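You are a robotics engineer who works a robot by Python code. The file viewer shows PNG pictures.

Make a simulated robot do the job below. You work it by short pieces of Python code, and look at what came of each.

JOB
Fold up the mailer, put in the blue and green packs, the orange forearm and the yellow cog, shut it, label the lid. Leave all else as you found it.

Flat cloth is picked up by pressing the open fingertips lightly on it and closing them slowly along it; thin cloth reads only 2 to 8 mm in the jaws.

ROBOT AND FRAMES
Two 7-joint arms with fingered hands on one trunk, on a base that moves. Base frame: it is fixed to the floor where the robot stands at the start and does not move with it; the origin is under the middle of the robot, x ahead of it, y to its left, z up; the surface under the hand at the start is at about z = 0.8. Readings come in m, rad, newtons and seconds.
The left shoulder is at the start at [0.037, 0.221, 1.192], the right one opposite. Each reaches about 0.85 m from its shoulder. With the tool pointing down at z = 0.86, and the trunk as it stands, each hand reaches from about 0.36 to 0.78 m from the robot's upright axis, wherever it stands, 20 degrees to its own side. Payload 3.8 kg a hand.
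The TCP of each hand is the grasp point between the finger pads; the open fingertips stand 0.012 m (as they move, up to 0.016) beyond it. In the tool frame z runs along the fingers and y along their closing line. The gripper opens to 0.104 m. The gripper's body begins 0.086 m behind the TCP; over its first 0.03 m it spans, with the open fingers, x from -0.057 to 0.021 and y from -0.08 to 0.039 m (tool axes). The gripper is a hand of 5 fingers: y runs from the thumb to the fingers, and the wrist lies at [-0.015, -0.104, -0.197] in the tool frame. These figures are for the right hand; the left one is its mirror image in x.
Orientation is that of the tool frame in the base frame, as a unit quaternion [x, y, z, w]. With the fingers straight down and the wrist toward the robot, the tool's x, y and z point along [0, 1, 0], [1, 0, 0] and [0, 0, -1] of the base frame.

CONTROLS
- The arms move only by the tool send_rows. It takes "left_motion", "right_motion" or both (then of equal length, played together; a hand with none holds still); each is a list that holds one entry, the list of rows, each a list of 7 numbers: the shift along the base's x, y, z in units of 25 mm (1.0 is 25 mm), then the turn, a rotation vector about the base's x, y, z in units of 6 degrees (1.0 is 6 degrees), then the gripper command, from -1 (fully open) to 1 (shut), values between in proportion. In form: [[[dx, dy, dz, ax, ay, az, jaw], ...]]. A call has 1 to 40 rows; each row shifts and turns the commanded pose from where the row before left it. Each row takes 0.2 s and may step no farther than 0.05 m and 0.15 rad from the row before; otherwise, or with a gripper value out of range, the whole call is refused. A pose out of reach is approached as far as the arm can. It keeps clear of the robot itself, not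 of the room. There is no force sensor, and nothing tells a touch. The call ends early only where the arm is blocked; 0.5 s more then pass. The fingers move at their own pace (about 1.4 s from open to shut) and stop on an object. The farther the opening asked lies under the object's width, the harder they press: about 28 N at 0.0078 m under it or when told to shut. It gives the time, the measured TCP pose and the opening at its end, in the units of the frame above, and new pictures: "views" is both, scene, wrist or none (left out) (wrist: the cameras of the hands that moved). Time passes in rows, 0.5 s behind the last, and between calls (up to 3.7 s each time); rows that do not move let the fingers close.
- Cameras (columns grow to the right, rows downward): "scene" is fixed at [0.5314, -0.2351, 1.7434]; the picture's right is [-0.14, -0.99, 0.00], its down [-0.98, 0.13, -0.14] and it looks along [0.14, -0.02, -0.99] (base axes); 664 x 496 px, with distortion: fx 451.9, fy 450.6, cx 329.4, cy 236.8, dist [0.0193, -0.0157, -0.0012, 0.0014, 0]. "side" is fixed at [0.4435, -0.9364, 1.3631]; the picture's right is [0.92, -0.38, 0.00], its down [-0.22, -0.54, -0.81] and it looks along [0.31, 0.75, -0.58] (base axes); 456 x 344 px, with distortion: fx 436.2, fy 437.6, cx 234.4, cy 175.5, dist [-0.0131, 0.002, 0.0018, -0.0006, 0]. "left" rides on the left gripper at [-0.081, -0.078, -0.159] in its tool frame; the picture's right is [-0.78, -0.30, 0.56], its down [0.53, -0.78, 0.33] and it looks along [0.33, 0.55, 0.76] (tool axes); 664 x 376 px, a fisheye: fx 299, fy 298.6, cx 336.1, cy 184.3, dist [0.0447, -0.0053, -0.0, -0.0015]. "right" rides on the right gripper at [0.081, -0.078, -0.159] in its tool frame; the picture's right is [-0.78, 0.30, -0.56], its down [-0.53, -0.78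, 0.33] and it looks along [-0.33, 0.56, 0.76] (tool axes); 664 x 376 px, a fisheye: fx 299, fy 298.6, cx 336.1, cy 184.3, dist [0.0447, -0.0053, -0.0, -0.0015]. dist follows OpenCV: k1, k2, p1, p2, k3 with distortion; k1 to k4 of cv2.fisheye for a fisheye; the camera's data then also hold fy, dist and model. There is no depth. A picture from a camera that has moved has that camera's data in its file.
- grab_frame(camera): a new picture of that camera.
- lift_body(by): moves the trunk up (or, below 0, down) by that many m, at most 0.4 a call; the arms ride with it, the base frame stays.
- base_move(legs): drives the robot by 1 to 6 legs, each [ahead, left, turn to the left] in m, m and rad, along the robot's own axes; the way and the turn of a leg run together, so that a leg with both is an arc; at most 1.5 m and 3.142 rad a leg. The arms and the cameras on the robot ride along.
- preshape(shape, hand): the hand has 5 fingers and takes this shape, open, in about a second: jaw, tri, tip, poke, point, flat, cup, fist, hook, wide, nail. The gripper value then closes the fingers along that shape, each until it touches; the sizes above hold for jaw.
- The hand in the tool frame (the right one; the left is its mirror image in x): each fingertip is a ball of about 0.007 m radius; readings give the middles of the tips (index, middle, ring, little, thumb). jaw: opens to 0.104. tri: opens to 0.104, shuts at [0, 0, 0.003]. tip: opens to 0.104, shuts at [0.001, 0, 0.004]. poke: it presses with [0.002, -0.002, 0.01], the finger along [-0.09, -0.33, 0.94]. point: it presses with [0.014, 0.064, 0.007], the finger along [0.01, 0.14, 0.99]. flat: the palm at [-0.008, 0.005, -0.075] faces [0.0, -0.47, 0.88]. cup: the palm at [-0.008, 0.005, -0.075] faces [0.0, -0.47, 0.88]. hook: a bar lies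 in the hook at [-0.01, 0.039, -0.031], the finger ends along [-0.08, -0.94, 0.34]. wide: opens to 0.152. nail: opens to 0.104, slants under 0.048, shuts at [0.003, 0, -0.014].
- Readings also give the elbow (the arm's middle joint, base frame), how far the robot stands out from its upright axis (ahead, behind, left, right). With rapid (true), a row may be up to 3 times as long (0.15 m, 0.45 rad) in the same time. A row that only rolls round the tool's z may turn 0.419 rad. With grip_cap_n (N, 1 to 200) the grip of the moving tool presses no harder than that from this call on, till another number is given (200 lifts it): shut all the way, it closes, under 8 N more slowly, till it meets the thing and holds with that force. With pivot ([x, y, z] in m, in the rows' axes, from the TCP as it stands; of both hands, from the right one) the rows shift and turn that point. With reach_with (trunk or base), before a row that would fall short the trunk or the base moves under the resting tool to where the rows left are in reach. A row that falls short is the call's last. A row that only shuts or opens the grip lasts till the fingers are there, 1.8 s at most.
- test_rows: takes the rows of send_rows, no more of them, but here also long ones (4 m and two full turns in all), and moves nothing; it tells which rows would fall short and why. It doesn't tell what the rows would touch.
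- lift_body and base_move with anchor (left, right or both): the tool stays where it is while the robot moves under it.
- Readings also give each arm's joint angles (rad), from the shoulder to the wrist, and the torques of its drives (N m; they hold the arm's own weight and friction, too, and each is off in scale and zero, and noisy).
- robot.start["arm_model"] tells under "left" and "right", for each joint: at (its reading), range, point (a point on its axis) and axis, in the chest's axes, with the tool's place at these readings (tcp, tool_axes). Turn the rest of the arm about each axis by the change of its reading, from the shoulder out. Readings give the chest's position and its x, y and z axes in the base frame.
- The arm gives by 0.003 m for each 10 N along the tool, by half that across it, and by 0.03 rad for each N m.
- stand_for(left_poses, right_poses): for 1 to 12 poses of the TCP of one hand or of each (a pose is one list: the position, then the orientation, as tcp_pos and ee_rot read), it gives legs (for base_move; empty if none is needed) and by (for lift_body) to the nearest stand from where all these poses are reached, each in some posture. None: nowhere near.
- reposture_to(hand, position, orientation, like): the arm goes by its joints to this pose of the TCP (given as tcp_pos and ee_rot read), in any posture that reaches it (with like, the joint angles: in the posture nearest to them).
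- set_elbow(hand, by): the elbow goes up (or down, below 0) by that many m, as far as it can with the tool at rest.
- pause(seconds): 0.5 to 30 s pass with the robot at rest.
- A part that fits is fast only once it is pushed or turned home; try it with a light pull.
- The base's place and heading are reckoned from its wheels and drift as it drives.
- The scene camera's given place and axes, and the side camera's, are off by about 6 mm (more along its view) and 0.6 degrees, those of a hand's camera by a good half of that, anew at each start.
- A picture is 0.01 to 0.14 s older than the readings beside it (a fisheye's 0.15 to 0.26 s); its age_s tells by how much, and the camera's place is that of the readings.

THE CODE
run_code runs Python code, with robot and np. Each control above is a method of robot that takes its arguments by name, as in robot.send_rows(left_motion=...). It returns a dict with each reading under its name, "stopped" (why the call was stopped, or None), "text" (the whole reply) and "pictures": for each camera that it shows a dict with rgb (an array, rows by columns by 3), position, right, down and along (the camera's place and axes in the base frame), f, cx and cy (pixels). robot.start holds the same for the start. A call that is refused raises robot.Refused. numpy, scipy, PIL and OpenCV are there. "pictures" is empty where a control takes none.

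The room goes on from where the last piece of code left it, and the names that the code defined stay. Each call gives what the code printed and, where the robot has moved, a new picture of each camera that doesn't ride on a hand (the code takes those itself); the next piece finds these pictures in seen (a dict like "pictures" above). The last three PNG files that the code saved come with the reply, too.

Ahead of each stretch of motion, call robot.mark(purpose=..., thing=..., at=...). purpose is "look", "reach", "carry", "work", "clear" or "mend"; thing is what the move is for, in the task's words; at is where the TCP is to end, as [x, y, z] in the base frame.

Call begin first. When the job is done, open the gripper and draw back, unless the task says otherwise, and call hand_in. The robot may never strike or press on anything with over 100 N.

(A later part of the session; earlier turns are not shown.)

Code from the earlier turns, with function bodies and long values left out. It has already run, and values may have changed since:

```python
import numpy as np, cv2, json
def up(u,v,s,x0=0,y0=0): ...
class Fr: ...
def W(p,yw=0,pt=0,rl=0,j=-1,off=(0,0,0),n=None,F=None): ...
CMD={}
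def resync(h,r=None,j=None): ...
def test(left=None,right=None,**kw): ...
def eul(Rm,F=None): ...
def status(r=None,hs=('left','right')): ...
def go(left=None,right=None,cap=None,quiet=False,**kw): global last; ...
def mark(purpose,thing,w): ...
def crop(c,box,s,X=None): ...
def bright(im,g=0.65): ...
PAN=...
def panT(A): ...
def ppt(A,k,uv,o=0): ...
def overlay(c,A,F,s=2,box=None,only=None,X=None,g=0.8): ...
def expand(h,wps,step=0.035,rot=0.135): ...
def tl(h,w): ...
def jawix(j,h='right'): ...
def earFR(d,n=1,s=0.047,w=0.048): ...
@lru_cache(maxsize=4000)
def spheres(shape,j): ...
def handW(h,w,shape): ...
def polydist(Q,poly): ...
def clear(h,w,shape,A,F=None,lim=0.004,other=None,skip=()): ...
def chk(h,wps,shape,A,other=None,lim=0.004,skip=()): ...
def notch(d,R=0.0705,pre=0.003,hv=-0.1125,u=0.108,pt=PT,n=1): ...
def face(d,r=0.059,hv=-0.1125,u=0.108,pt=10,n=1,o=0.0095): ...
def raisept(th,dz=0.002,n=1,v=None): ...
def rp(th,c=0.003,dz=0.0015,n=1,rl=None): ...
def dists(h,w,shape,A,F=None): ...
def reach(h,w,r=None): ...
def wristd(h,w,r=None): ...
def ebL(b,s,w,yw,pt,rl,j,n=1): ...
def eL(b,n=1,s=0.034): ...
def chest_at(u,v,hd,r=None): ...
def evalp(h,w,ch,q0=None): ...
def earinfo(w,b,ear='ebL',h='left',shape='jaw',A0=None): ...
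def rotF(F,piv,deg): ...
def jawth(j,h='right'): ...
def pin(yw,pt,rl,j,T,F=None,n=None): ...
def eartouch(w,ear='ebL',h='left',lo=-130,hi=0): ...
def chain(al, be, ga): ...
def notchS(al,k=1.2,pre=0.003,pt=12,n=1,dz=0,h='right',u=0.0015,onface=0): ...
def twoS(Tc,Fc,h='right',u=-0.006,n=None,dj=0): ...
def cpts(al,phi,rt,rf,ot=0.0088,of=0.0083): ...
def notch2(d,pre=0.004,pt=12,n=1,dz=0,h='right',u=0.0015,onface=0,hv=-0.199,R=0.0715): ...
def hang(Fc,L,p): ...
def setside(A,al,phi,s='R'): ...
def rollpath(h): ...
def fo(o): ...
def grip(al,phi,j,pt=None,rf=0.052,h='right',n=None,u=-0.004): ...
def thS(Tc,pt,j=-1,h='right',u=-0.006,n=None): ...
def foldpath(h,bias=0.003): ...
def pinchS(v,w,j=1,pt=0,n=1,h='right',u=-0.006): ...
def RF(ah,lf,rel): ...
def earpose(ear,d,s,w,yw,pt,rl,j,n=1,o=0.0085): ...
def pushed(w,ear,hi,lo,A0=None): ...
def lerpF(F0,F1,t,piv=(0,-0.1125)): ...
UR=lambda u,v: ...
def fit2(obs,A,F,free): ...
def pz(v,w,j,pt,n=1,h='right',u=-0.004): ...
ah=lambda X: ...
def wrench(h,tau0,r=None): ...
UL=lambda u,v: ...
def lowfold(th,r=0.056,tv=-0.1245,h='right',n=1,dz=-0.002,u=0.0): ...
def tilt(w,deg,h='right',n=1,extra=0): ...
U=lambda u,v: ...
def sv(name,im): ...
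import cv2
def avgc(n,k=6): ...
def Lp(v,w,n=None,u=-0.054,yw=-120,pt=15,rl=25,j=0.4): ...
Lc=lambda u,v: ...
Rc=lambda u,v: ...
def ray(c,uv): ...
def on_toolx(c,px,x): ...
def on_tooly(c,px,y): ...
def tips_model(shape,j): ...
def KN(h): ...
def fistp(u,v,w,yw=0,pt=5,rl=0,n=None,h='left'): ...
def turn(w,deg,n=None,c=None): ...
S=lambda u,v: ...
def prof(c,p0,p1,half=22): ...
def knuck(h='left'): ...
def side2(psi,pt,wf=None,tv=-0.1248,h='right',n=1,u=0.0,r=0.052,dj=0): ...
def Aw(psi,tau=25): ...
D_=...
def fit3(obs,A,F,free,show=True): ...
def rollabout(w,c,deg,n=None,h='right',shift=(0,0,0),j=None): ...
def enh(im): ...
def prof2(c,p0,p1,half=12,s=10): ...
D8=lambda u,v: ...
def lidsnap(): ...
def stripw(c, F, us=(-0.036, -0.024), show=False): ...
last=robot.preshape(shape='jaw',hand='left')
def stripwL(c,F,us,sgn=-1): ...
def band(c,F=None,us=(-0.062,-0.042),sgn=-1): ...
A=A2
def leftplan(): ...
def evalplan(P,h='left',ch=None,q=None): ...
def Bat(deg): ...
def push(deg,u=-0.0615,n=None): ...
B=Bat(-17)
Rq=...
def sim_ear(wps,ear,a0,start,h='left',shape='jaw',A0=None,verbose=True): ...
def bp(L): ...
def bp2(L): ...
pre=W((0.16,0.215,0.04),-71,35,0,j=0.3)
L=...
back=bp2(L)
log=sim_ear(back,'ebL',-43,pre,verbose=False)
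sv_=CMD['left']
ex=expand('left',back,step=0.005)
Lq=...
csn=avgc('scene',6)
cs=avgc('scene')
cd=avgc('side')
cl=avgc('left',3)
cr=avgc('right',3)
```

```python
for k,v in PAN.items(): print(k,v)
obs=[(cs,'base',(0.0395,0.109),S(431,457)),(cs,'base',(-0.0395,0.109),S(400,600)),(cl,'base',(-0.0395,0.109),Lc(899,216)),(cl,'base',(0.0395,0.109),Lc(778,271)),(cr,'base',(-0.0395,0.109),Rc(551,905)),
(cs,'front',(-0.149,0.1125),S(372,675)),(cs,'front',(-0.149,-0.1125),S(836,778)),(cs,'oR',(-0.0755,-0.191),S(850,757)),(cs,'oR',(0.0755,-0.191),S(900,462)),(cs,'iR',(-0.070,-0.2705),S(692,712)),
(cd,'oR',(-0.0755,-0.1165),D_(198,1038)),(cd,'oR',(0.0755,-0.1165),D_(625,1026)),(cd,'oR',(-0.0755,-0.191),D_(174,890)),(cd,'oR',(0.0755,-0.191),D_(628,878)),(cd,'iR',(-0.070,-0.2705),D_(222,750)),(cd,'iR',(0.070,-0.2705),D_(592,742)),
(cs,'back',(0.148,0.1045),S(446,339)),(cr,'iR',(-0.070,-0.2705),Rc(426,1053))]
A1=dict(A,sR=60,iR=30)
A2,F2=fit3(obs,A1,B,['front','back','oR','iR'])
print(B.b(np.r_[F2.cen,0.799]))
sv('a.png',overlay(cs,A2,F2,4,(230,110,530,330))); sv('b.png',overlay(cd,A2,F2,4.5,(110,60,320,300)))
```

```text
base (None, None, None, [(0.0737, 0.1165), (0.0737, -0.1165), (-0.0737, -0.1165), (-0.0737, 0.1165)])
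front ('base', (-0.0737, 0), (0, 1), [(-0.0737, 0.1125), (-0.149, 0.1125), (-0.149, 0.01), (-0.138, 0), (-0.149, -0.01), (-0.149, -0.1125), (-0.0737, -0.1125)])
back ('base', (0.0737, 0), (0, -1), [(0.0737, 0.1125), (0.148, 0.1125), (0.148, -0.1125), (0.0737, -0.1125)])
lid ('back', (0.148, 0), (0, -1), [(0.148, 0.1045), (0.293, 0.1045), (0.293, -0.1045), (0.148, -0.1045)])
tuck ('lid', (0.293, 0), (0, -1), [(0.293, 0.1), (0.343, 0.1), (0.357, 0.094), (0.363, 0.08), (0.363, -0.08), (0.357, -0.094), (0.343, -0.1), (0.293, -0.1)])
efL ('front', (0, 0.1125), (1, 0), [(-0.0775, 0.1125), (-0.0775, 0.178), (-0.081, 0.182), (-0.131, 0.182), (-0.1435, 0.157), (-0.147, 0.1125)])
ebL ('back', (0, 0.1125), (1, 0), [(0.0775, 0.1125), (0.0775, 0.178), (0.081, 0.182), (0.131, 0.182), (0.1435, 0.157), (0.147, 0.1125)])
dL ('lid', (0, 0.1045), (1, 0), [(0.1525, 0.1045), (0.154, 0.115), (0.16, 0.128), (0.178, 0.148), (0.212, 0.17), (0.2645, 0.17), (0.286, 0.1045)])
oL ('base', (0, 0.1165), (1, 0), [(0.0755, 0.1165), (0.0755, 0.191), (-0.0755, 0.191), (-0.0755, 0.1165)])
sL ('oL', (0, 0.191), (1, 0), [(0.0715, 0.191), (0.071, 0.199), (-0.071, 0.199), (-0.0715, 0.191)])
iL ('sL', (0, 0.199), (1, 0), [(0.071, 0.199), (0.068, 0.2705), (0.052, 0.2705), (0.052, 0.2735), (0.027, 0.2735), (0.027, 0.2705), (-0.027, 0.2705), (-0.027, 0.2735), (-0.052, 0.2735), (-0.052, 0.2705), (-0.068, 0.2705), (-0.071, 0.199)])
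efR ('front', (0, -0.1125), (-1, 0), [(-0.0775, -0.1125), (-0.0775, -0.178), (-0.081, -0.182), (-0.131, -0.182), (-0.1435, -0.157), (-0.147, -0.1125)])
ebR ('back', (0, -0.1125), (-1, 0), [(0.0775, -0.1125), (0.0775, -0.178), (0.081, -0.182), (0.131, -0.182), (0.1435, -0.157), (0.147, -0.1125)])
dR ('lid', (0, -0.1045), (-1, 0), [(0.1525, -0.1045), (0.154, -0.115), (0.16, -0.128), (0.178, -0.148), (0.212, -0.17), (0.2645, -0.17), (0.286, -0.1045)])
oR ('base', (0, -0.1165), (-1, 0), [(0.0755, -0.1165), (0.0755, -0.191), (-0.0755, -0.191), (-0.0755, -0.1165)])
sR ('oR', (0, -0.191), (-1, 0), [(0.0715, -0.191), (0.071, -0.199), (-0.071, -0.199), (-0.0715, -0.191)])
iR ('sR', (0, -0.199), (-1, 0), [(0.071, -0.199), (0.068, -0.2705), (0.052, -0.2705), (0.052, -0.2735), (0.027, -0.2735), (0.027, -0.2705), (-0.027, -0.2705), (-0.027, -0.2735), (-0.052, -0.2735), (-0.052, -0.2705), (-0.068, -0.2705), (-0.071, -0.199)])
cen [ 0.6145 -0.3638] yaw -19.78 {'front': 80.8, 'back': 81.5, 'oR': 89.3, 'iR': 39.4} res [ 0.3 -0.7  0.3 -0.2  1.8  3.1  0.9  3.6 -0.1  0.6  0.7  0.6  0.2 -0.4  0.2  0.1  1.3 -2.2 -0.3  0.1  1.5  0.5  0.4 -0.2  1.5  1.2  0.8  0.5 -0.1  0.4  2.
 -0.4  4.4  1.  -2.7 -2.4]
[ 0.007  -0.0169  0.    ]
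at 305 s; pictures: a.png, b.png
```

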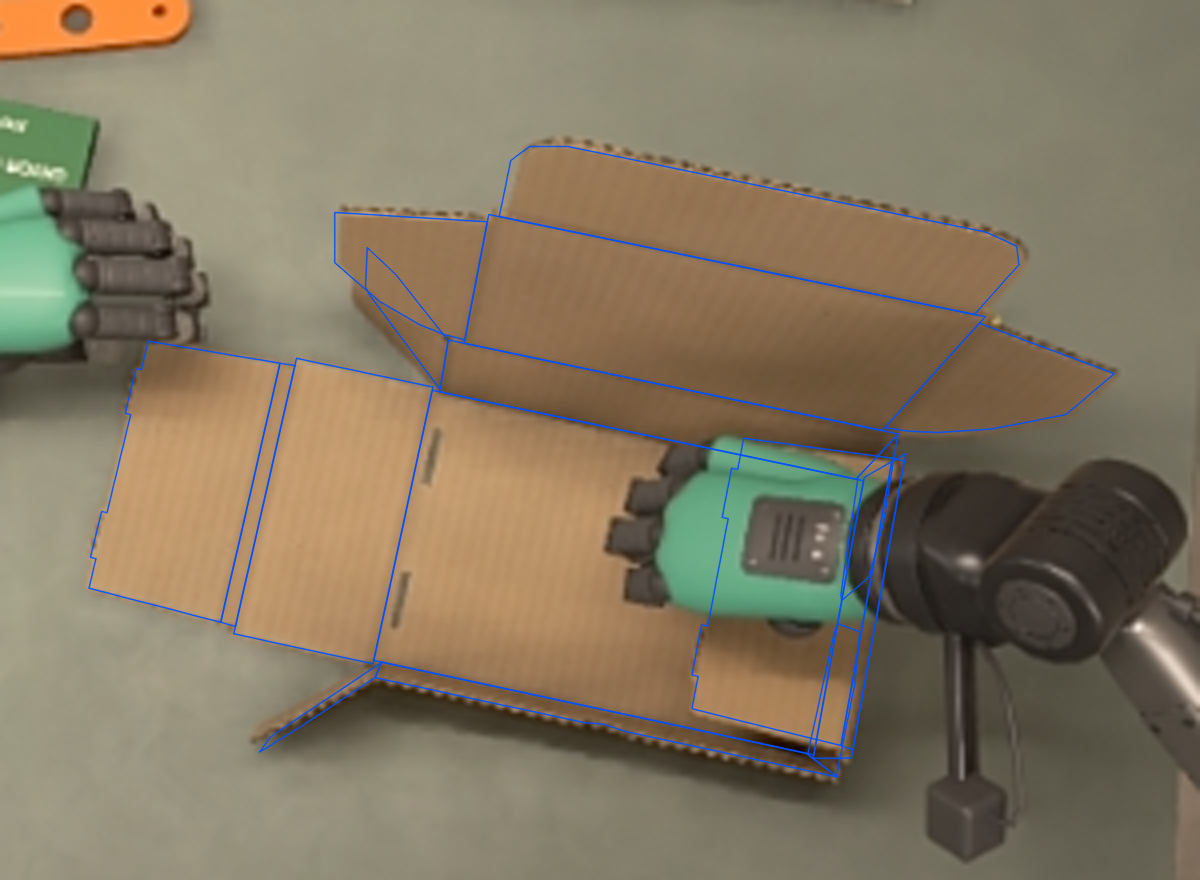

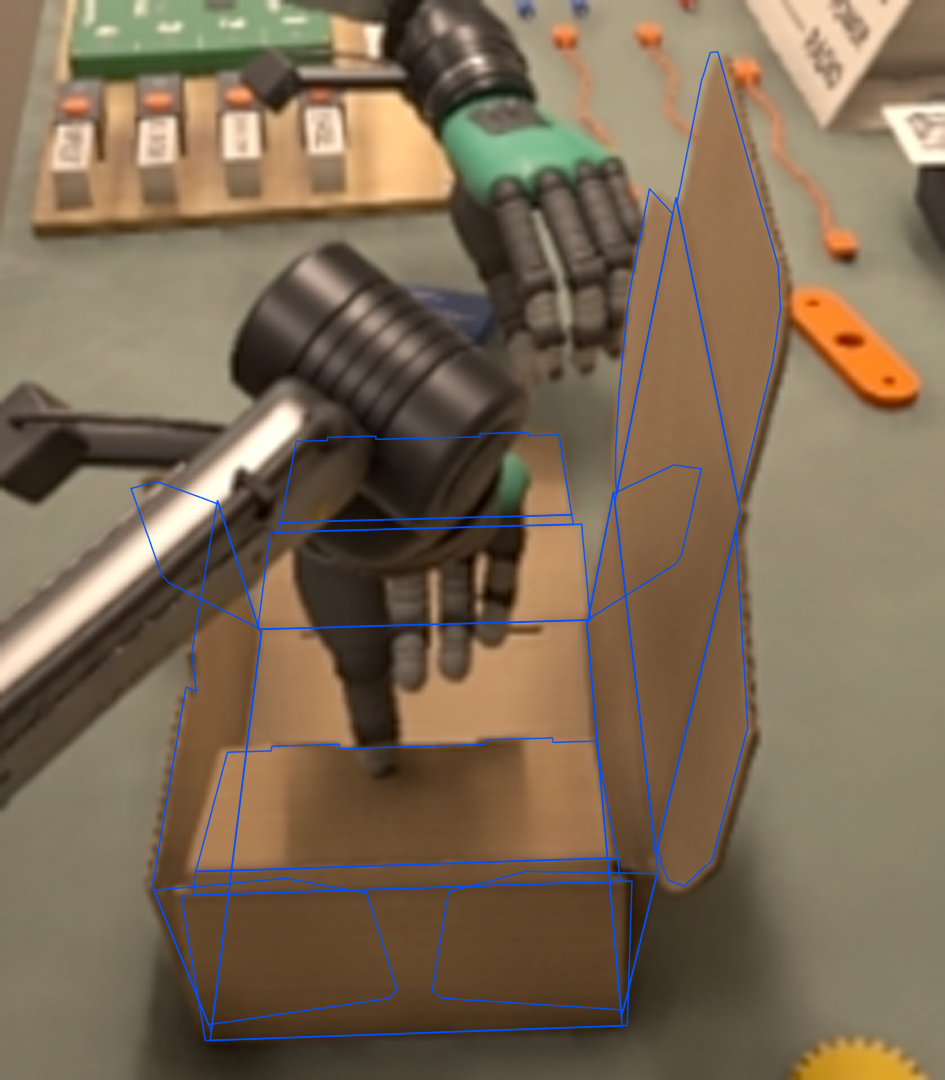

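```python
A2,F2=fit3(obs,A1,B,['front','back','oR','iR','roll','h'])
A2,F2=fit3([o for o in obs if o[0] is cs or o[0] is cd],A1,B,['front','back','oR','iR','roll','h'])
```

```text
cen [ 0.6145 -0.3635] yaw -19.73 {'front': 80.8, 'back': 81.9, 'oR': 89.1, 'iR': 40.8, 'roll': 0.2, 'h': 0.0025} res [ 0.2 -0.8  0.1 -0.2  0.8  0.7 -0.2  1.6  1.1 -0.9  0.7  0.6  0.5 -0.3  0.7  0.2  1.7 -2.4 -0.   0.2  1.3 -0.5  0.4 -1.2  1.3  0.4  0.8 -0.3 -0.3  0.3  1.9
 -0.6  4.4  0.9 -2.9 -2.2]
cen [ 0.6134 -0.3628] yaw -19.78 {'front': 81.9, 'back': 79.1, 'oR': 87.6, 'iR': 40.2, 'roll': -1.9, 'h': -0.0032} res [-0.1  0.5 -0.1  0.7 -0.8  0.3 -1.3 -0.8 -0.3  0.8  0.8 -1.7 -0.9  0.7  0.6 -0.1 -0.5 -0.7  0.6  0.5 -0.2 -0.2 -0.9  0.4  1.1 -0.4  3.   0.7]
at 305 s; pictures: none, as the robot has not moved
```

```python
B=Fr(np.array([0.6142,-0.3635]),np.radians(-19.75)); A=dict(A,front=81,back=81,oR=89,sR=60,iR=40,roll=0,h=0)
status()
fp=foldpath('right')
for phi,w in fp: print(phi,B.b(w['p']).round(4),eul(w['R']),round(w['j'],2))
def above(w,dz,dv=0,du=0,j=None,n=None): 
    w=dict(w); w['p']=w['p']+B.R@np.array([du,dv,dz]); w['n']=n
    if j is not None: w['j']=j
    return w
w191=fp[3][1]
Rw=[W((-0.010,-0.045,0.108),90,4,j=0.35,n=2),above(w191,0.036,-0.004,j=w191['j']-0.2,n=4),above(w191,0.008,-0.002,j=w191['j']-0.2,n=2)]
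chk('right',Rw,'jaw',A,lim=0.003)
pin=W((0,0.134,-0.001),-84,j=0.55)
Lw=[W((0.02,0.16,0.05),-82,8,j=0.55,n=4),above(pin,0.026,n=2),above(pin,0.012,n=2)]
chk('left',Lw,'jaw',A,lim=0.003)
test(Lw,Rw);
```

```text
left jaw tcp [0.0624 0.2632 0.0556] ypr [-69.7  33.2  -0.1] err mm [0. 0. 0.] deg [0. 0. 0.] w 0.0344
   idx [0.0655 0.2393 0.0658] mid [0.0808 0.2449 0.0666] thumb [0.0562 0.2825 0.0392] | tool idx [-0.0054, 0.0252, 0.0043] th [0.0009, -0.026, 0.0026]
   q [0.958, 0.843, -1.112, 1.086, 2.545, -1.063, -1.719] tau [14.46, 6.64, 6.52, 1.58, 0.82, -0.33, 0.12] elbow [-0.3   0.45  0.27]
right jaw tcp [-0.0097 -0.0321  0.0866] ypr [90.3  0.  -0.7] err mm [0. 0. 0.] deg [0. 0. 0.] w 0.0213
   idx [-0.0156 -0.0152  0.0826] mid [ 0.0016 -0.0152  0.084 ] thumb [-0.0087 -0.0561  0.0827] | tool idx [0.0058, 0.0169, 0.0039] th [-0.0009, -0.024, 0.0039]
   q [0.89, 0.771, -0.918, 1.782, 1.477, -1.22, -0.74] tau [10.3, 4.57, 4.32, 1.18, -0.02, 0.03, -0.08] elbow [-0.22 -0.37  0.25]
161 [-0.006  -0.0994  0.0838] [90.  43.3  0. ] -0.06
171 [-0.006  -0.0971  0.0797] [90. 37.  0.] -0.03
181 [-0.006  -0.0956  0.0747] [90.  31.3  0. ] 0.01
191 [-0.006  -0.0947  0.0696] [90.  25.9  0. ] 0.06
201 [-0.006  -0.0945  0.0644] [90.  20.5  0. ] 0.12
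210 [-0.006  -0.095   0.0597] [90.  15.9  0. ] 0.2
219 [-0.006  -0.0966  0.0549] [90.  13.3  0. ] 0.28
227 [-0.006  -0.0984  0.0514] [90.  10.8  0. ] 0.37
235 [-0.006  -0.1006  0.0482] [90.   8.7  0. ] 0.45
243 [-0.006  -0.103   0.0449] [90.  6.  0.] 0.53
250 [-0.006  -0.1055  0.0426] [90.   5.8  0. ] 0.61
257 [-0.006  -0.1079  0.0407] [90.   3.2  0. ] 0.69
263 [-0.006  -0.1101  0.0392] [90.   1.6  0. ] 0.77
270 [-0.006  -0.1128  0.0377] [90. -0.  0.] 0.8
7 ['oR:thT 2']
7 ['base:midT -2', 'oL:midT -2', 'table:midT 0']
8 rows: every row is in reach
left fingertips at the last pose, as now bent (base frame): [[0.647, -0.262, 0.805], [0.664, -0.267, 0.805], [0.68, -0.271, 0.808], [0.694, -0.277, 0.821], [0.667, -0.214, 0.806]]
right fingertips at the last pose, as now bent (base frame): [[0.575, -0.437, 0.88], [0.591, -0.443, 0.881], [0.607, -0.45, 0.884], [0.619, -0.457, 0.896], [0.569, -0.474, 0.862]]
at 305 s; pictures: scene, side
```

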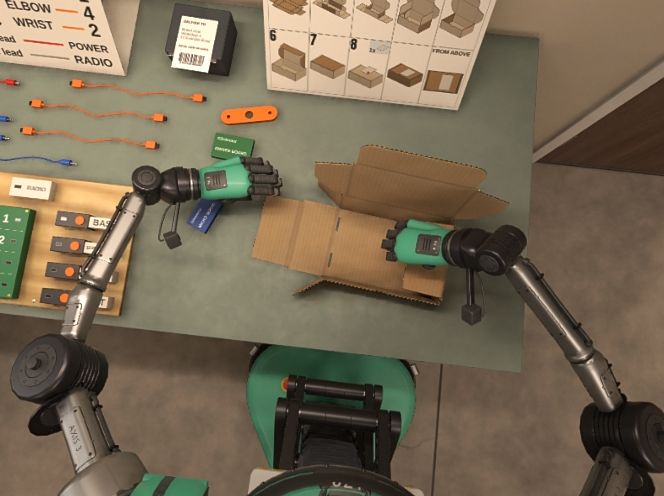

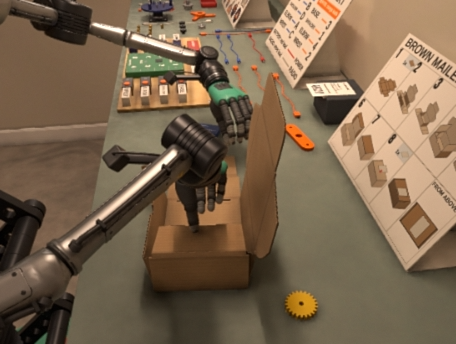

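```python
Rw=[W((-0.010,-0.045,0.108),90,4,j=0.35,n=2),above(w191,0.038,-0.006,j=w191['j']-0.3,n=4),above(w191,0.009,-0.004,j=w191['j']-0.25,n=3)]
Lw=[W((0.02,0.16,0.05),-82,8,j=0.55,n=4),above(pin,0.026,n=2),above(pin,0.012,n=1),above(pin,0.0,n=2)]
mark('mend','mailer: pin the floor and take the sprung right inner wall again',w191)
go(Lw,Rw)
def look(k=4,hands=True):
    global cs,cd,cl,cr
    cs=avgc('scene',k); cd=avgc('side',k)
    sv('a.png',bright(crop(cs,(230,110,530,330),4),0.8)); sv('b.png',bright(crop(cd,(110,60,320,300),4.5),0.8))
    if hands:
        cl=avgc('left',k); cr=avgc('right',k); sv('c.png',np.vstack([crop(cl,(0,0,664,376),1.8),crop(cr,(0,0,664,376),1.8)]))
look()
```

```text
t 307.8 9 rows
left jaw tcp [-0.0002  0.1302  0.0157] ypr [-84.   -0.2   0.3] err mm [-0.2 -3.8 16.7] deg [ 0.2 -0.3 -0. ] w 0.0264
   idx [-0.0043  0.112   0.013 ] mid [0.0121 0.1116 0.0107] thumb [-0.0025  0.1505  0.0139] | tool idx [-0.006, 0.0177, 0.0026] th [-0.0002, -0.0204, 0.0019]
   q [1.279, 0.698, -1.567, 1.48, 1.847, -0.88, -1.009] tau [2.55, 3.01, -3.44, -1.84, -1.48, -0.54, -0.25] elbow [-0.25  0.42  0.31]
right jaw tcp [-0.0063 -0.1077  0.0999] ypr [89.6 24.2 -1. ] err mm [-0.3 -9.  21.3] deg [-1.7 -1.  -0.4] w 0.0606
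   idx [-0.0114 -0.0716  0.1123] mid [ 0.0046 -0.0708  0.1126] thumb [-0.0075 -0.1393  0.084 ] | tool idx [0.0051, 0.038, 0.0034] th [0.0013, -0.0354, 0.0015]
   q [0.565, 0.951, -0.593, 1.67, 2.025, -1.131, -1.292] tau [-4.36, 2.28, -8.11, -1.48, -3.48, 0.02, -0.62] elbow [-0.29 -0.42  0.24]
at 308 s; pictures: scene, side, a.png, b.png, c.png
```

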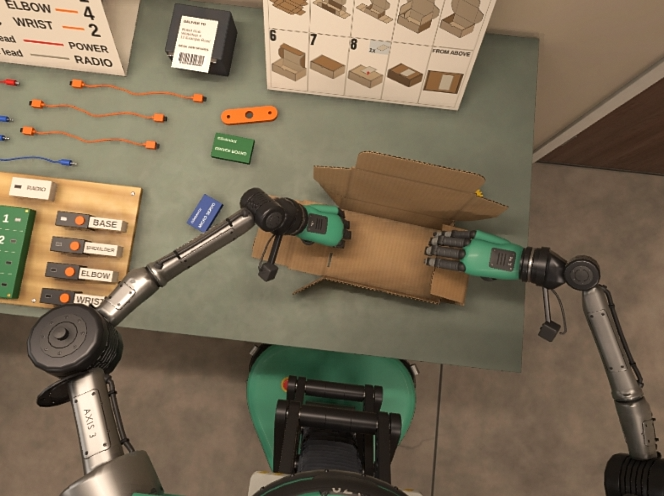

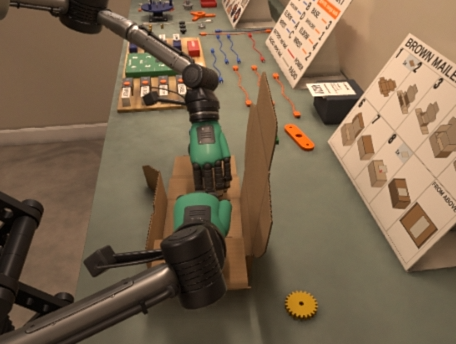

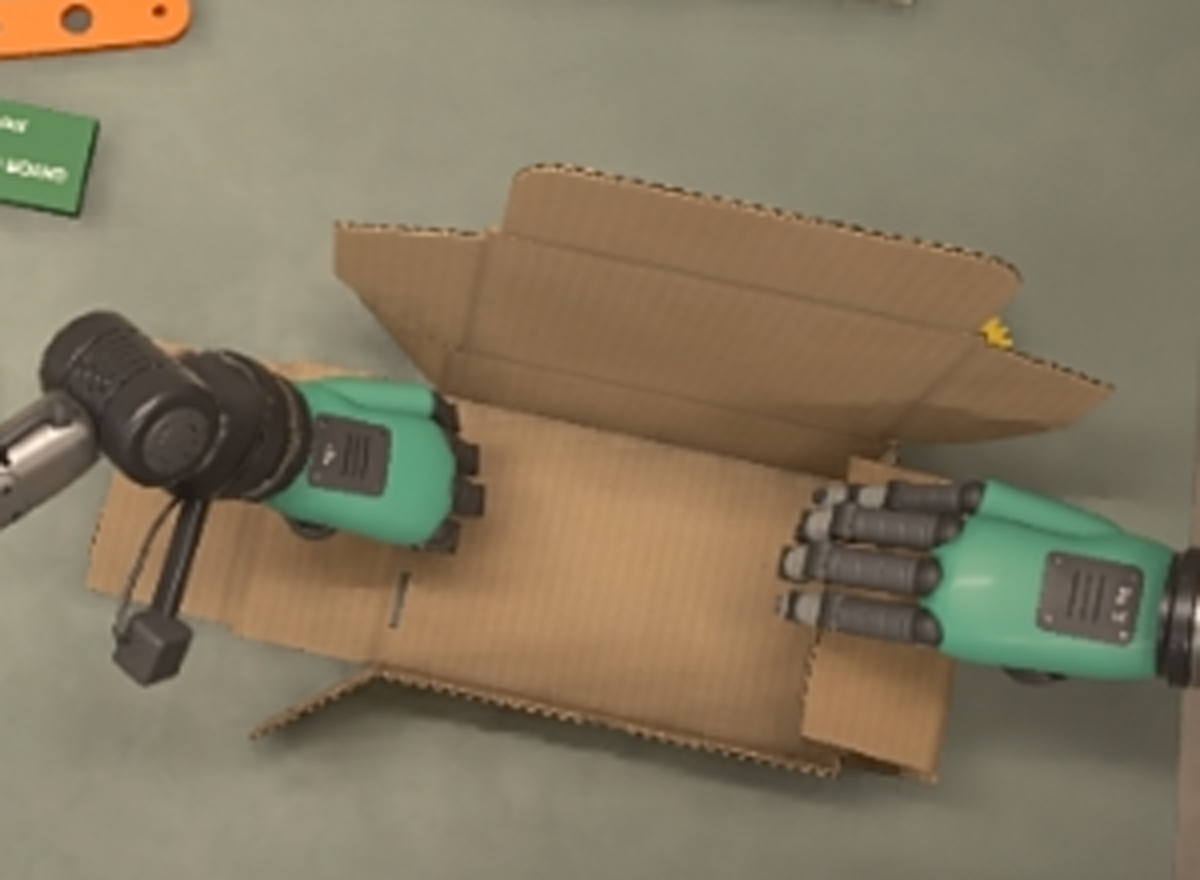

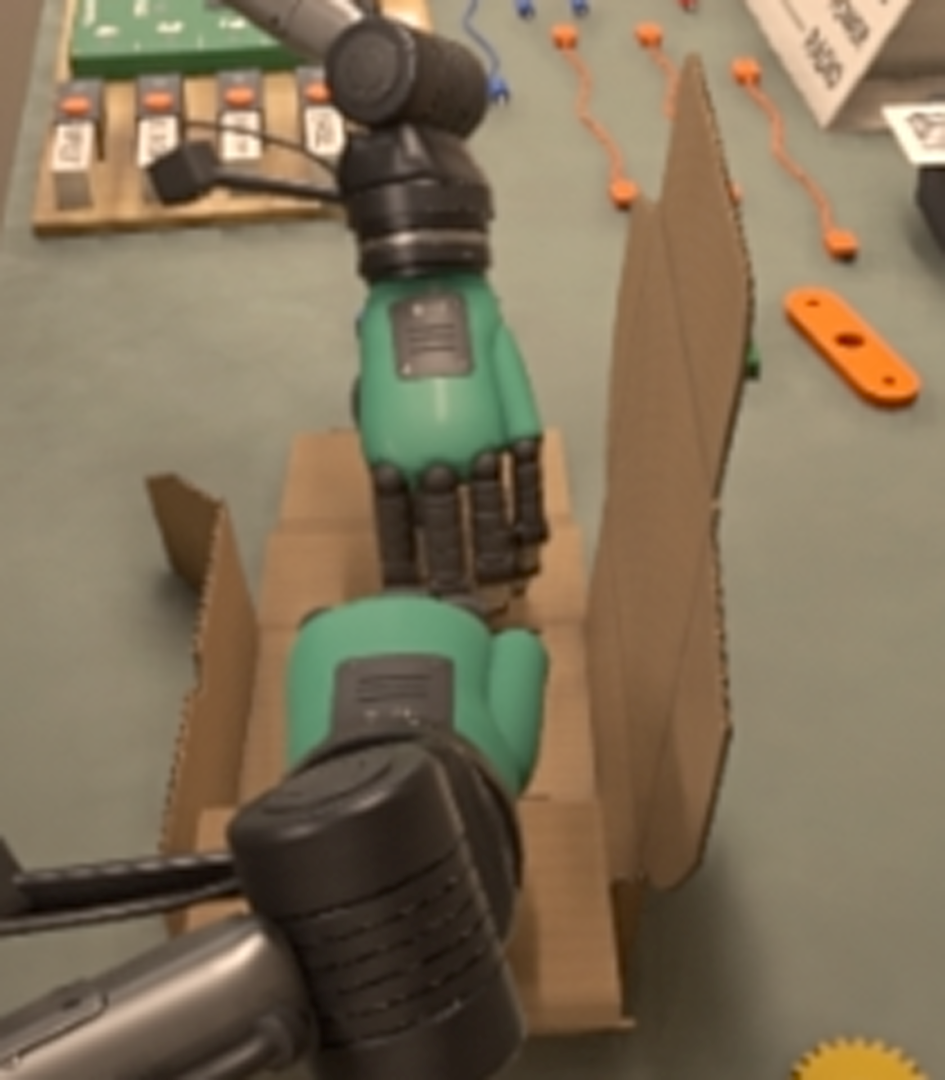

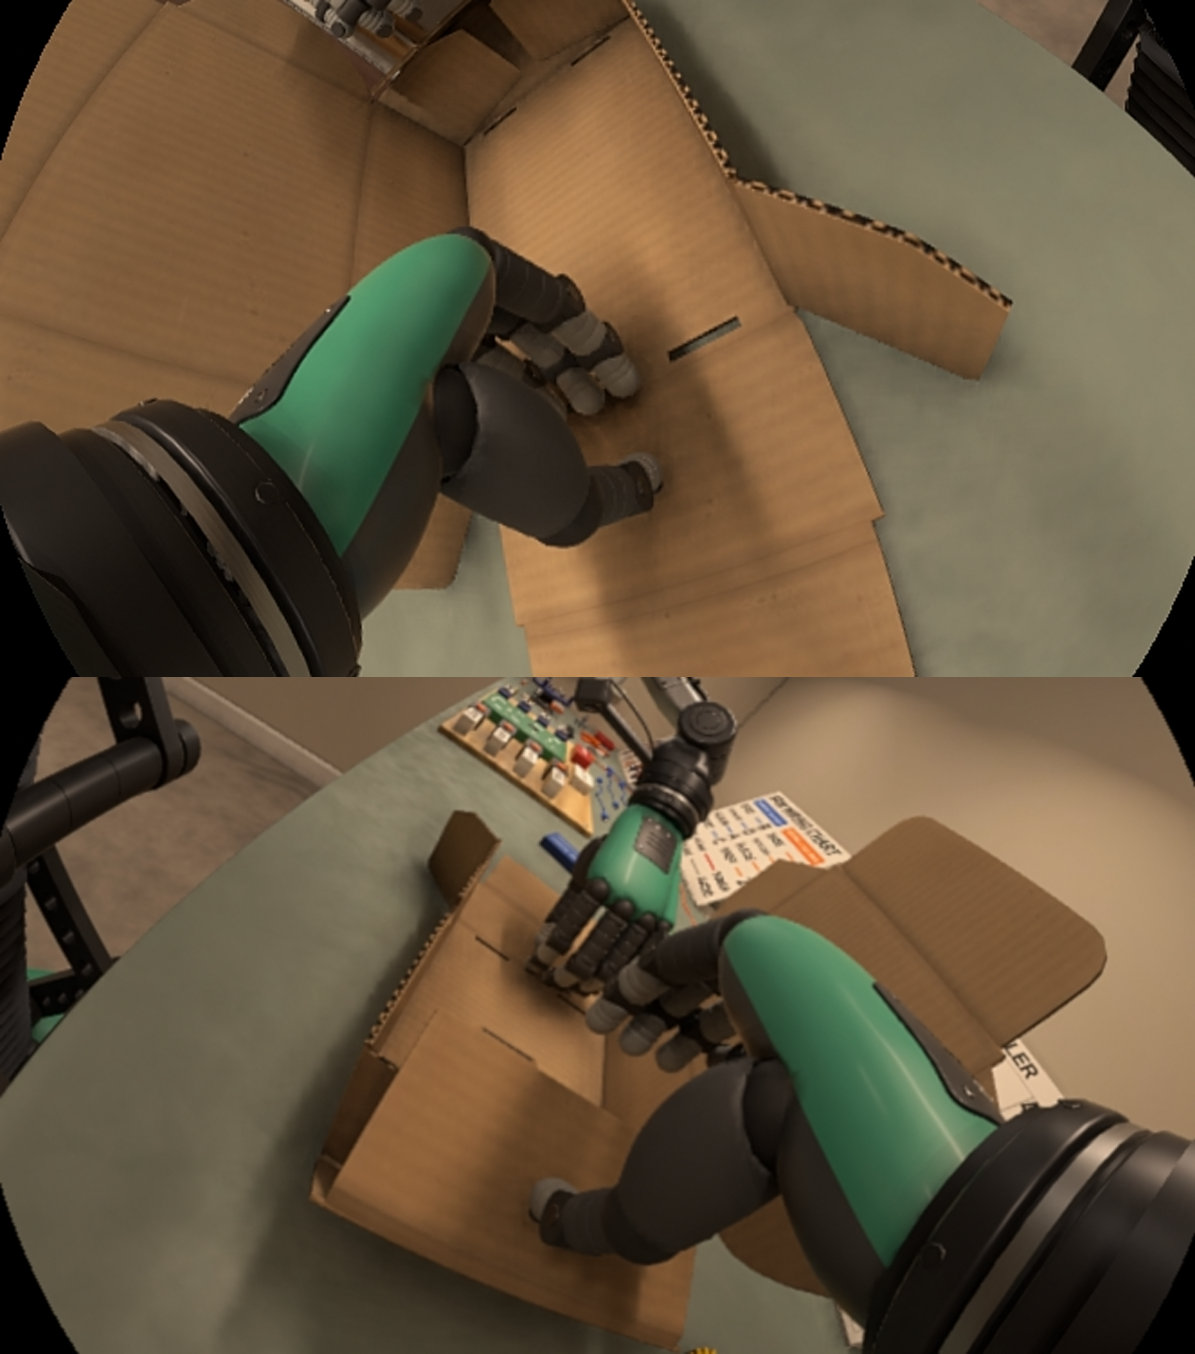

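```python
resync('right',j=CMD['right']['j'])
r1=thS((-0.142,0.098),27,-0.3,n=1); r2=thS((-0.198,0.080),38,-0.7,n=3)
mark('mend','mailer: thumb round the outside of the right wall',r2)
go(right=[r1,r2])
look()
```

```text
t 309.9 4 rows
right jaw tcp [-0.006  -0.1543  0.0928] ypr [90.5 39.7  0.6] err mm [ -0.    4.7 -21.4] deg [1.7 0.6 0.5] w 0.0885
   idx [-0.0121 -0.1122  0.123 ] mid [ 0.0049 -0.1125  0.1221] thumb [-0.0062 -0.1923  0.0575] | tool idx [0.006, 0.0517, 0.0038] th [0.0002, -0.0518, 0.0028]
   q [0.429, 0.911, -0.449, 1.44, 2.318, -1.312, -1.602] tau [9.37, 11.77, 5.76, 3.04, 1.13, 0.12, -0.01] elbow [-0.3  -0.42  0.23]
at 310 s; pictures: scene, side, a.png, b.png, c.png
```

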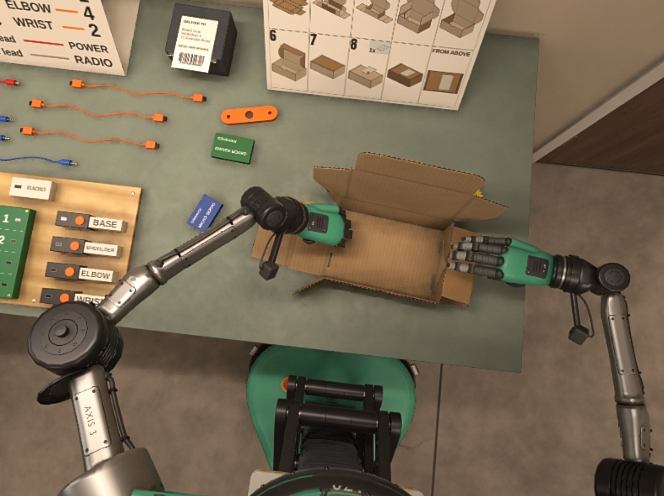

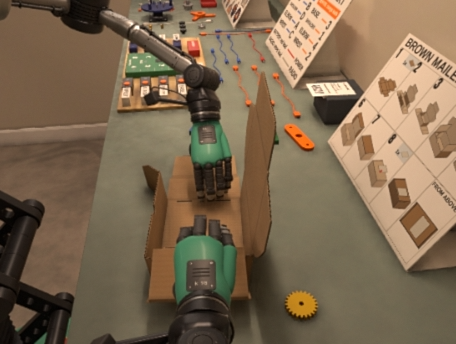

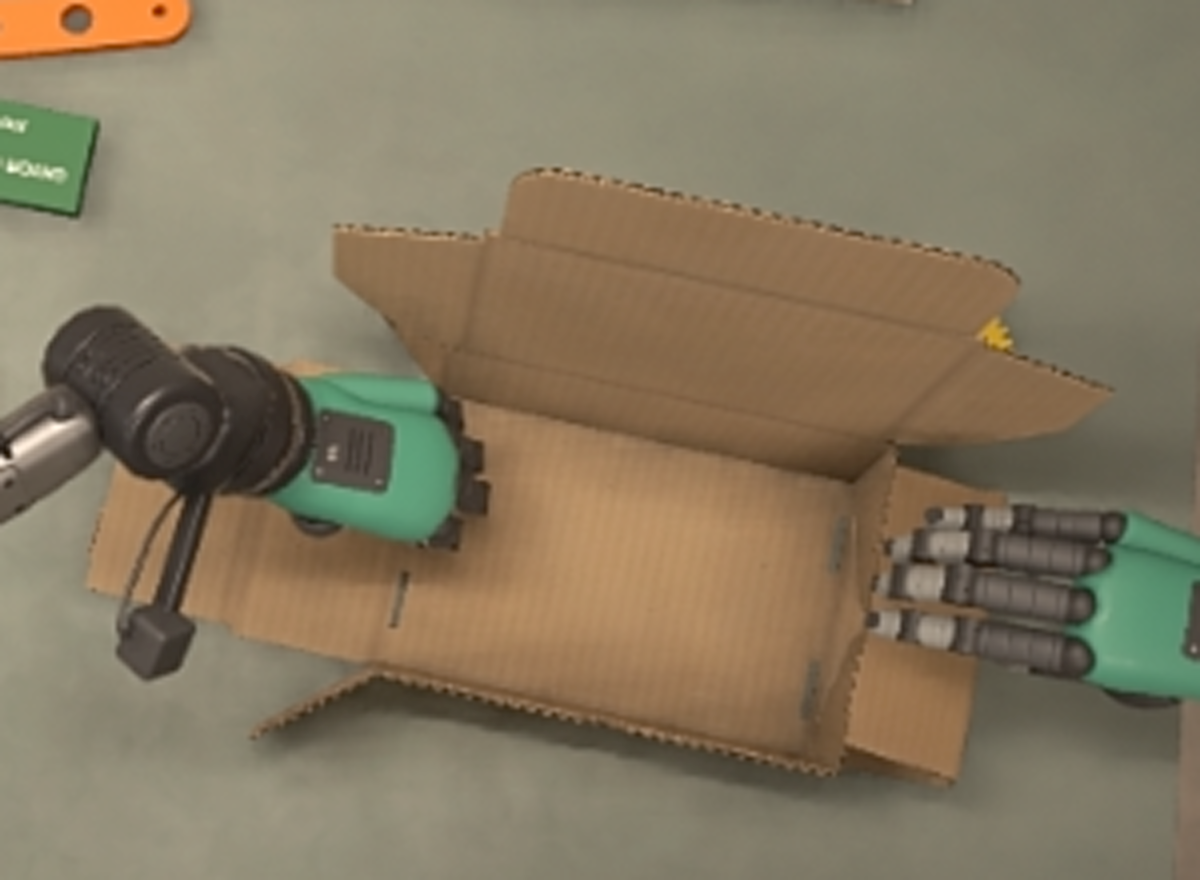

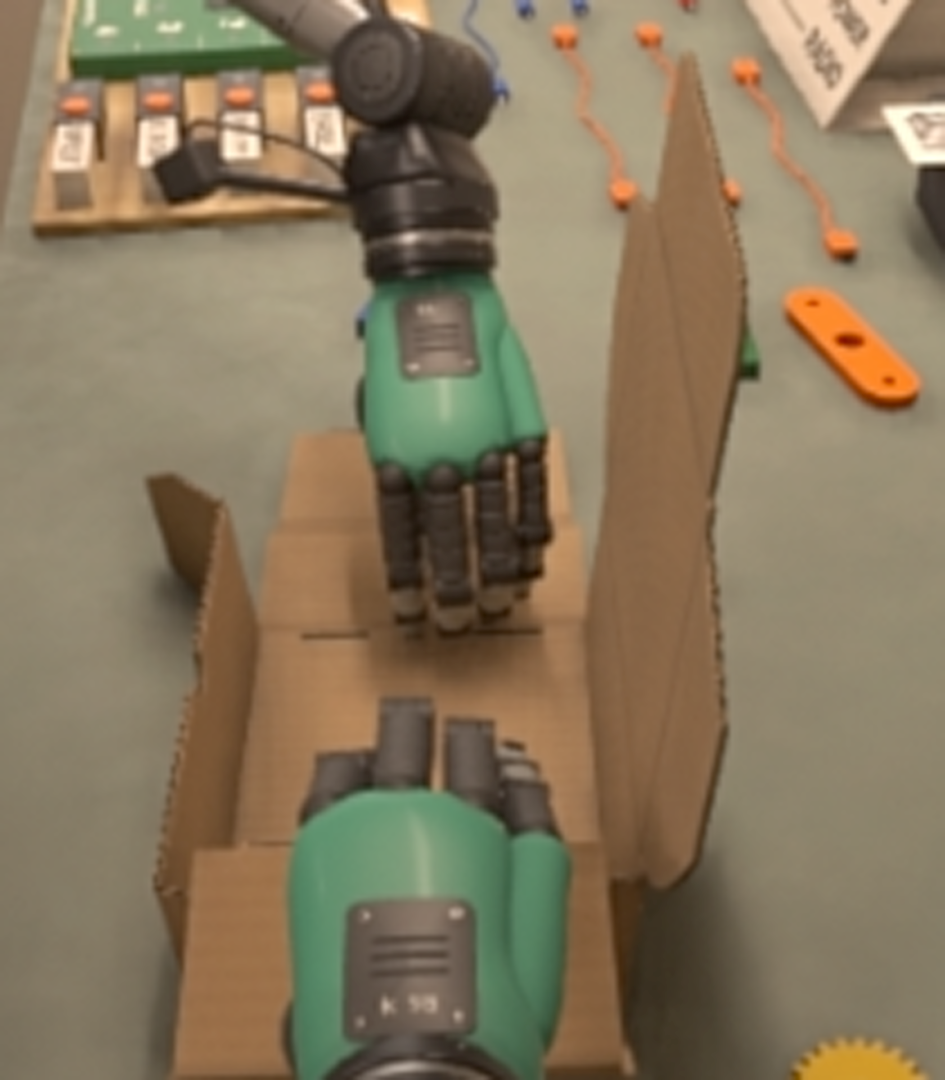

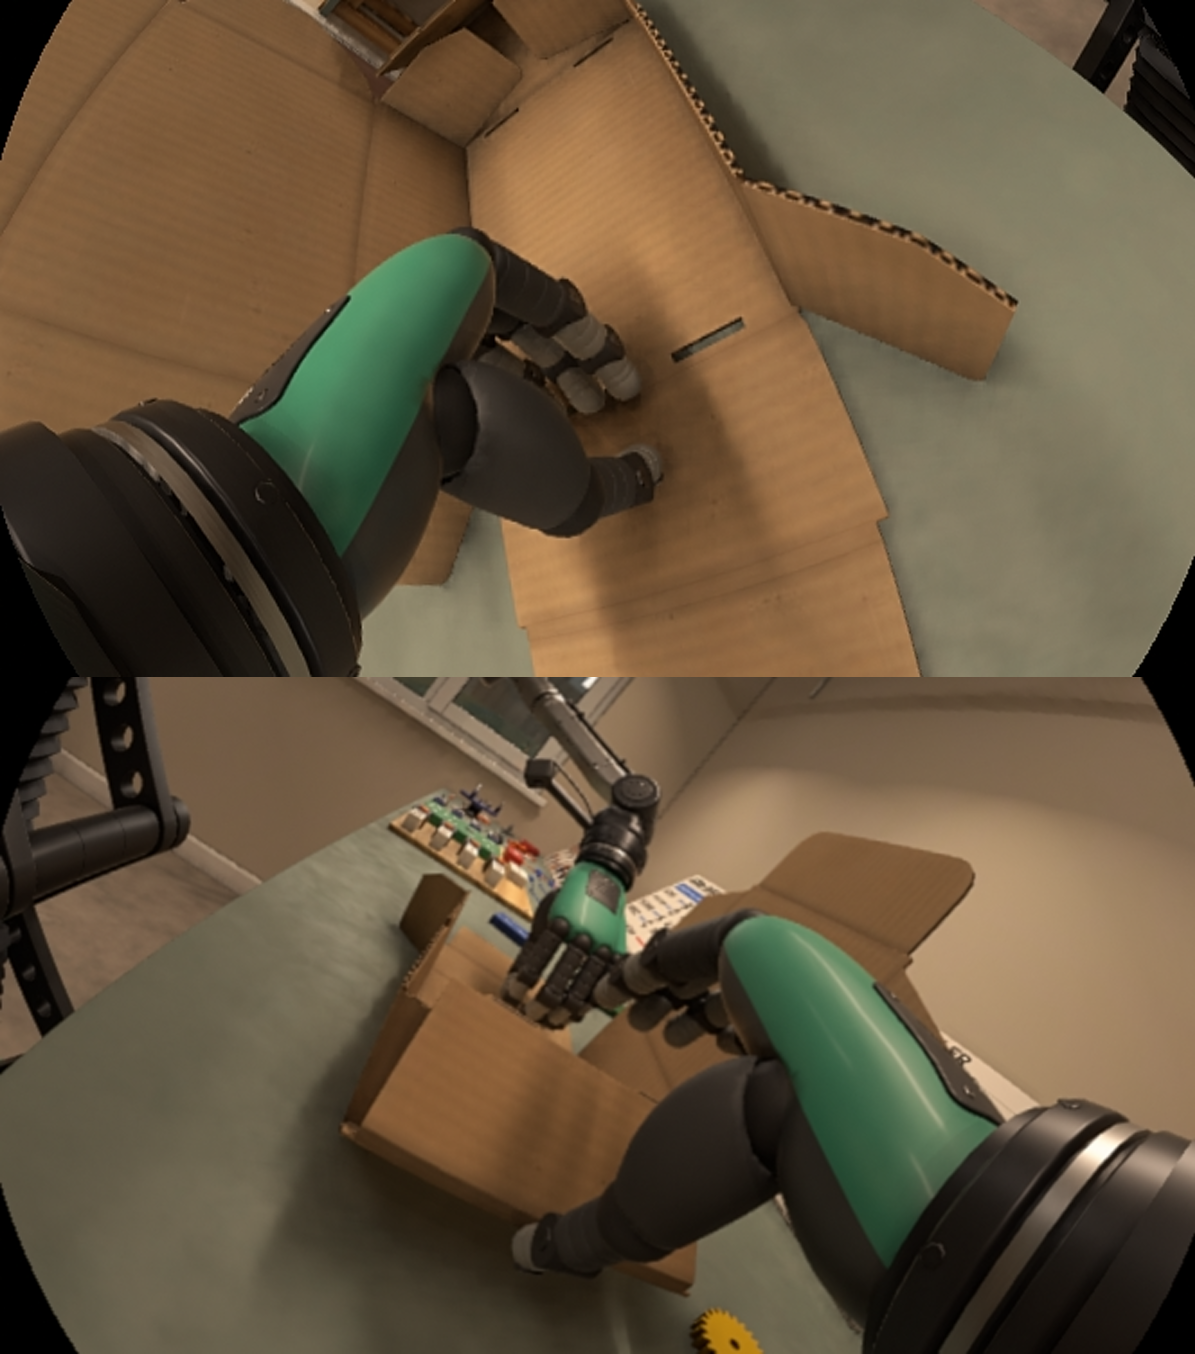

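```python
resync('right',j=-0.7); status()
obs=[(cs,'base',(0.0395,-0.109),S(841,544)),(cs,'base',(-0.0395,-0.109),S(813,690)),(cs,'base',(-0.0395,0.109),S(400,599)),(cl,'base',(-0.0395,0.109),Lc(708,340)),(cl,'base',(-0.0395,-0.109),Lc(594,52)),(cl,'base',(0.0395,-0.109),Lc(501,123)),
(cs,'front',(-0.149,0.1125),S(372,674)),(cs,'front',(-0.149,-0.1125),S(836,771)),(cs,'oR',(-0.0755,-0.191),S(955,781)),(cs,'iR',(-0.068,-0.2705),S(846,742)),
(cr,'oR',(-0.0755,-0.191),Rc(343,1131)),(cr,'oR',(0.0755,-0.191),Rc(688,1293)),(cr,'iR',(-0.068,-0.2705),Rc(447,978)),(cd,'iR',(-0.068,-0.2705),D_(196,852)),(cd,'iR',(0.068,-0.2705),D_(604,843)),
(cs,'tuck',(0.293,0.1),S(503,236)),(cs,'dR',(0.2645,-0.17),S(1112,392))]
A2,F2=fit3(obs,dict(A,oR=45,sR=50,iR=55),B,['front','back','oR','iR'])
print(B.b(np.r_[F2.cen,0.799]))
T=panT(A2); print([ppt(A2,'oR',(0,-0.191)).round(4),ppt(A2,'iR',(0,-0.2735)).round(4)])
sv('a.png',overlay(cs,A2,F2,4,(230,110,530,330))); sv('b.png',overlay(cl,A2,F2,4,(180,0,420,110)))
```

```text
left jaw tcp [0.0009 0.1273 0.0164] ypr [-84.1   0.2   0.3] err mm [ 0.9 -6.7 17.4] deg [-0.2 -0.3 -0.1] w 0.0243
   idx [-0.0023  0.1055  0.0115] mid [0.014  0.1079 0.0121] thumb [-0.003   0.1485  0.0127] | tool idx [-0.0055, 0.0213, 0.0049] th [-0.0018, -0.0215, 0.0036]
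   q [1.279, 0.696, -1.564, 1.484, 1.852, -0.88, -1.009] tau [1.44, 5.29, -4.58, -4.64, -2.67, -0.83, -0.45] elbow [-0.25  0.42  0.3 ]
right jaw tcp [-0.006  -0.1543  0.0928] ypr [90.5 39.7  0.6] err mm [0. 0. 0.] deg [0. 0. 0.] w 0.0885
   idx [-0.0121 -0.1122  0.123 ] mid [ 0.0049 -0.1125  0.1221] thumb [-0.0062 -0.1923  0.0575] | tool idx [0.006, 0.0517, 0.0038] th [0.0002, -0.0518, 0.0028]
   q [0.429, 0.911, -0.449, 1.44, 2.318, -1.312, -1.602] tau [9.37, 11.77, 5.76, 3.04, 1.13, 0.12, -0.01] elbow [-0.3  -0.42  0.23]
cen [ 0.6129 -0.3655] yaw -19.95 {'front': 83.0, 'back': 83.6, 'oR': 39.4, 'iR': 65.4} res [ 0.1 -0.2  0.3 -0.   1.1  0.6  1.6  1.7  0.5  1.2  0.7  1.4  1.9 -0.1  1.4  0.8 -0.2  1.3  0.2 -0.1 -1.3 -1.2  1.4  0.4  1.5  0.6  0.4  1.2  0.2  0.5 -0.6
 -0.1  1.3  0.1]
[-0.0006 -0.0023  0.    ]
[array([ 0.    , -0.1741,  0.0485]), array([ 0.    , -0.1068,  0.0883])]
at 310 s; pictures: a.png, b.png
```

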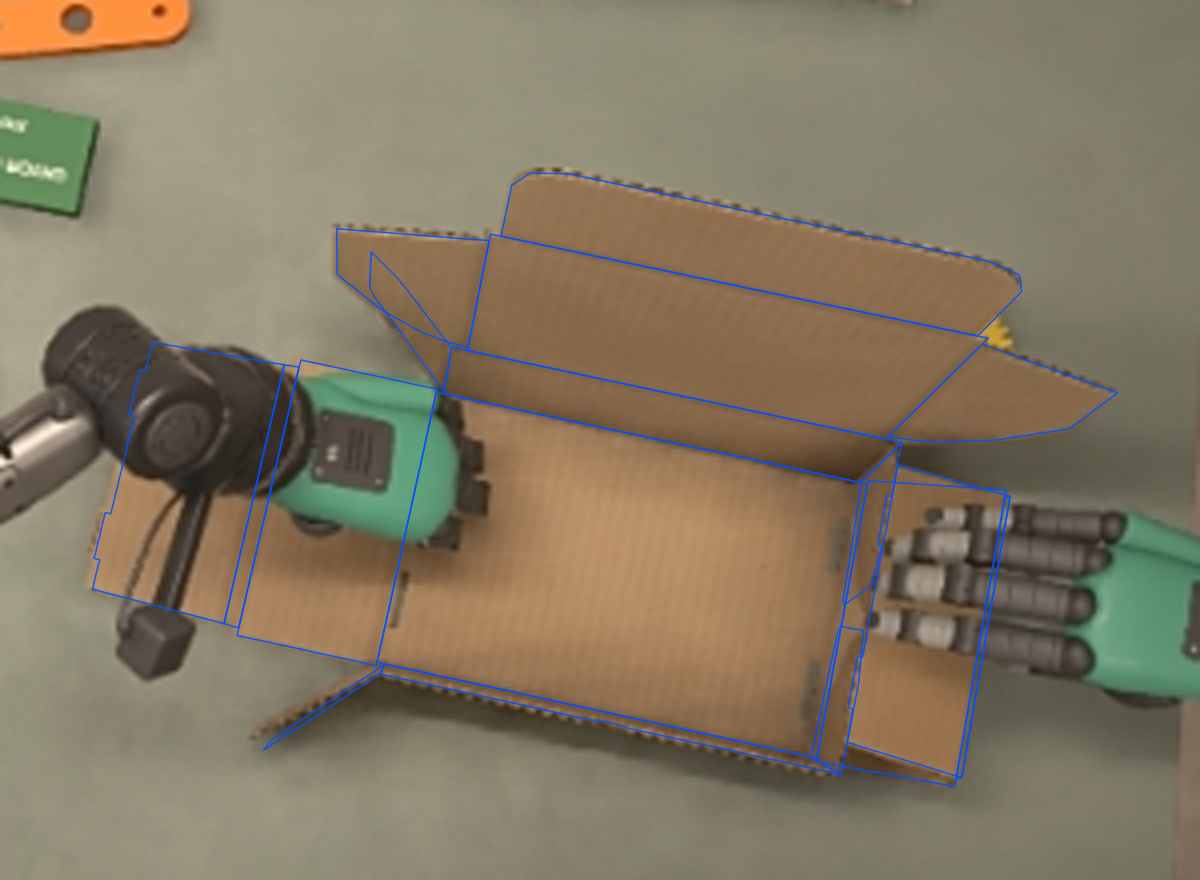

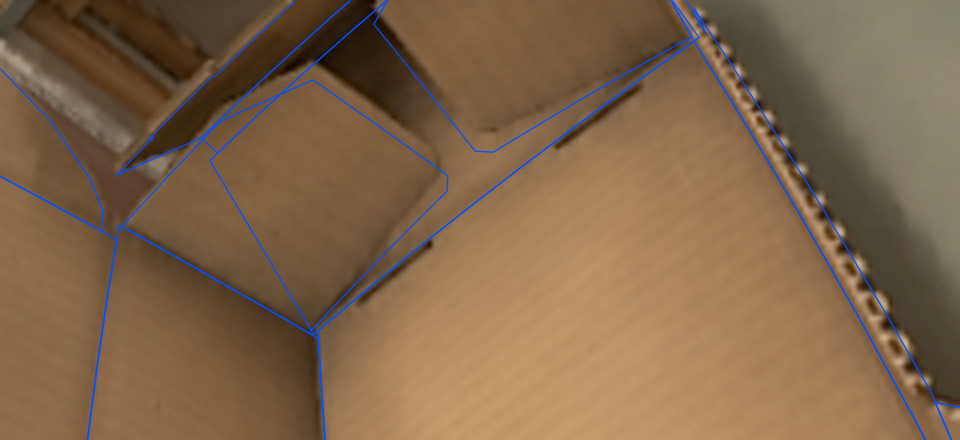

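```python
A2,F2=fit3([o for o in obs if o[0] is cs or o[0] is cd],dict(A,oR=45,sR=50,iR=55),B,['front','back','oR','iR'])
print(B.b(np.r_[F2.cen,0.799]))
B=Fr(B.w((-0.0005,-0.0012,0))[:2],np.radians(-19.85)); A=dict(A,front=83,back=83.5,oR=39.5,sR=50,iR=65)
P=[(39.5,thS((-0.193,0.036),44,-0.8,n=1)),(39.5,thS((-0.176,0.026),47,-0.8,n=1))]
for al,pt in [(42,47),(50,46),(60,44),(70,42),(80,39),(88,37)]:
    P.append((al,thS(cpts(al,al+115,0.021,0.046)[0],pt,-0.8 if al<65 else -0.6,n=1)))
for al,w in P:
    phi=min(al+115,188); Aa=dict(A,oR=al,sR=50,iR=phi-al-50)
    print(al,B.b(w['p']).round(3),clear('right',w,'jaw',Aa,lim=0.008))
test(right=[w for _,w in P]);
```

```text
cen [ 0.6137 -0.3643] yaw -20.08 {'front': 82.7, 'back': 83.6, 'oR': 39.1, 'iR': 64.1} res [-0.5 -0.4 -0.4 -0.2  0.5  0.1  1.1 -0.4  0.5  0.8 -0.9  1.2  0.1 -0.1  0.4  0.3  0.2 -0.2 -1.3 -0.3  0.6  0.1]
[-0.0002 -0.0009  0.    ]
39.5 [-0.006 -0.156  0.076] []
39.5 [-0.006 -0.141  0.068] ['oR:thT 8', 'sR:thT 8']
42 [-0.006 -0.127  0.072] ['oR:thT -2', 'sR:thP -1', 'iR:thP 2']
50 [-0.006 -0.122  0.078] ['oR:thT -1', 'sR:thP 1', 'iR:thP 6']
60 [-0.006 -0.114  0.083] ['oR:thT -1', 'sR:thT 4']
70 [-0.006 -0.109  0.084] ['oR:thT -0']
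80 [-0.006 -0.098  0.086] ['oR:thT -0']
88 [-0.006 -0.09   0.086] ['efR:thT 6', 'oR:thT -0']
8 rows: every row is in reach
right fingertips at the last pose, as now bent (base frame): [[0.588, -0.402, 0.913], [0.603, -0.408, 0.913], [0.619, -0.415, 0.915], [0.63, -0.429, 0.929], [0.565, -0.482, 0.851]]
at 310 s; pictures: scene, side
```

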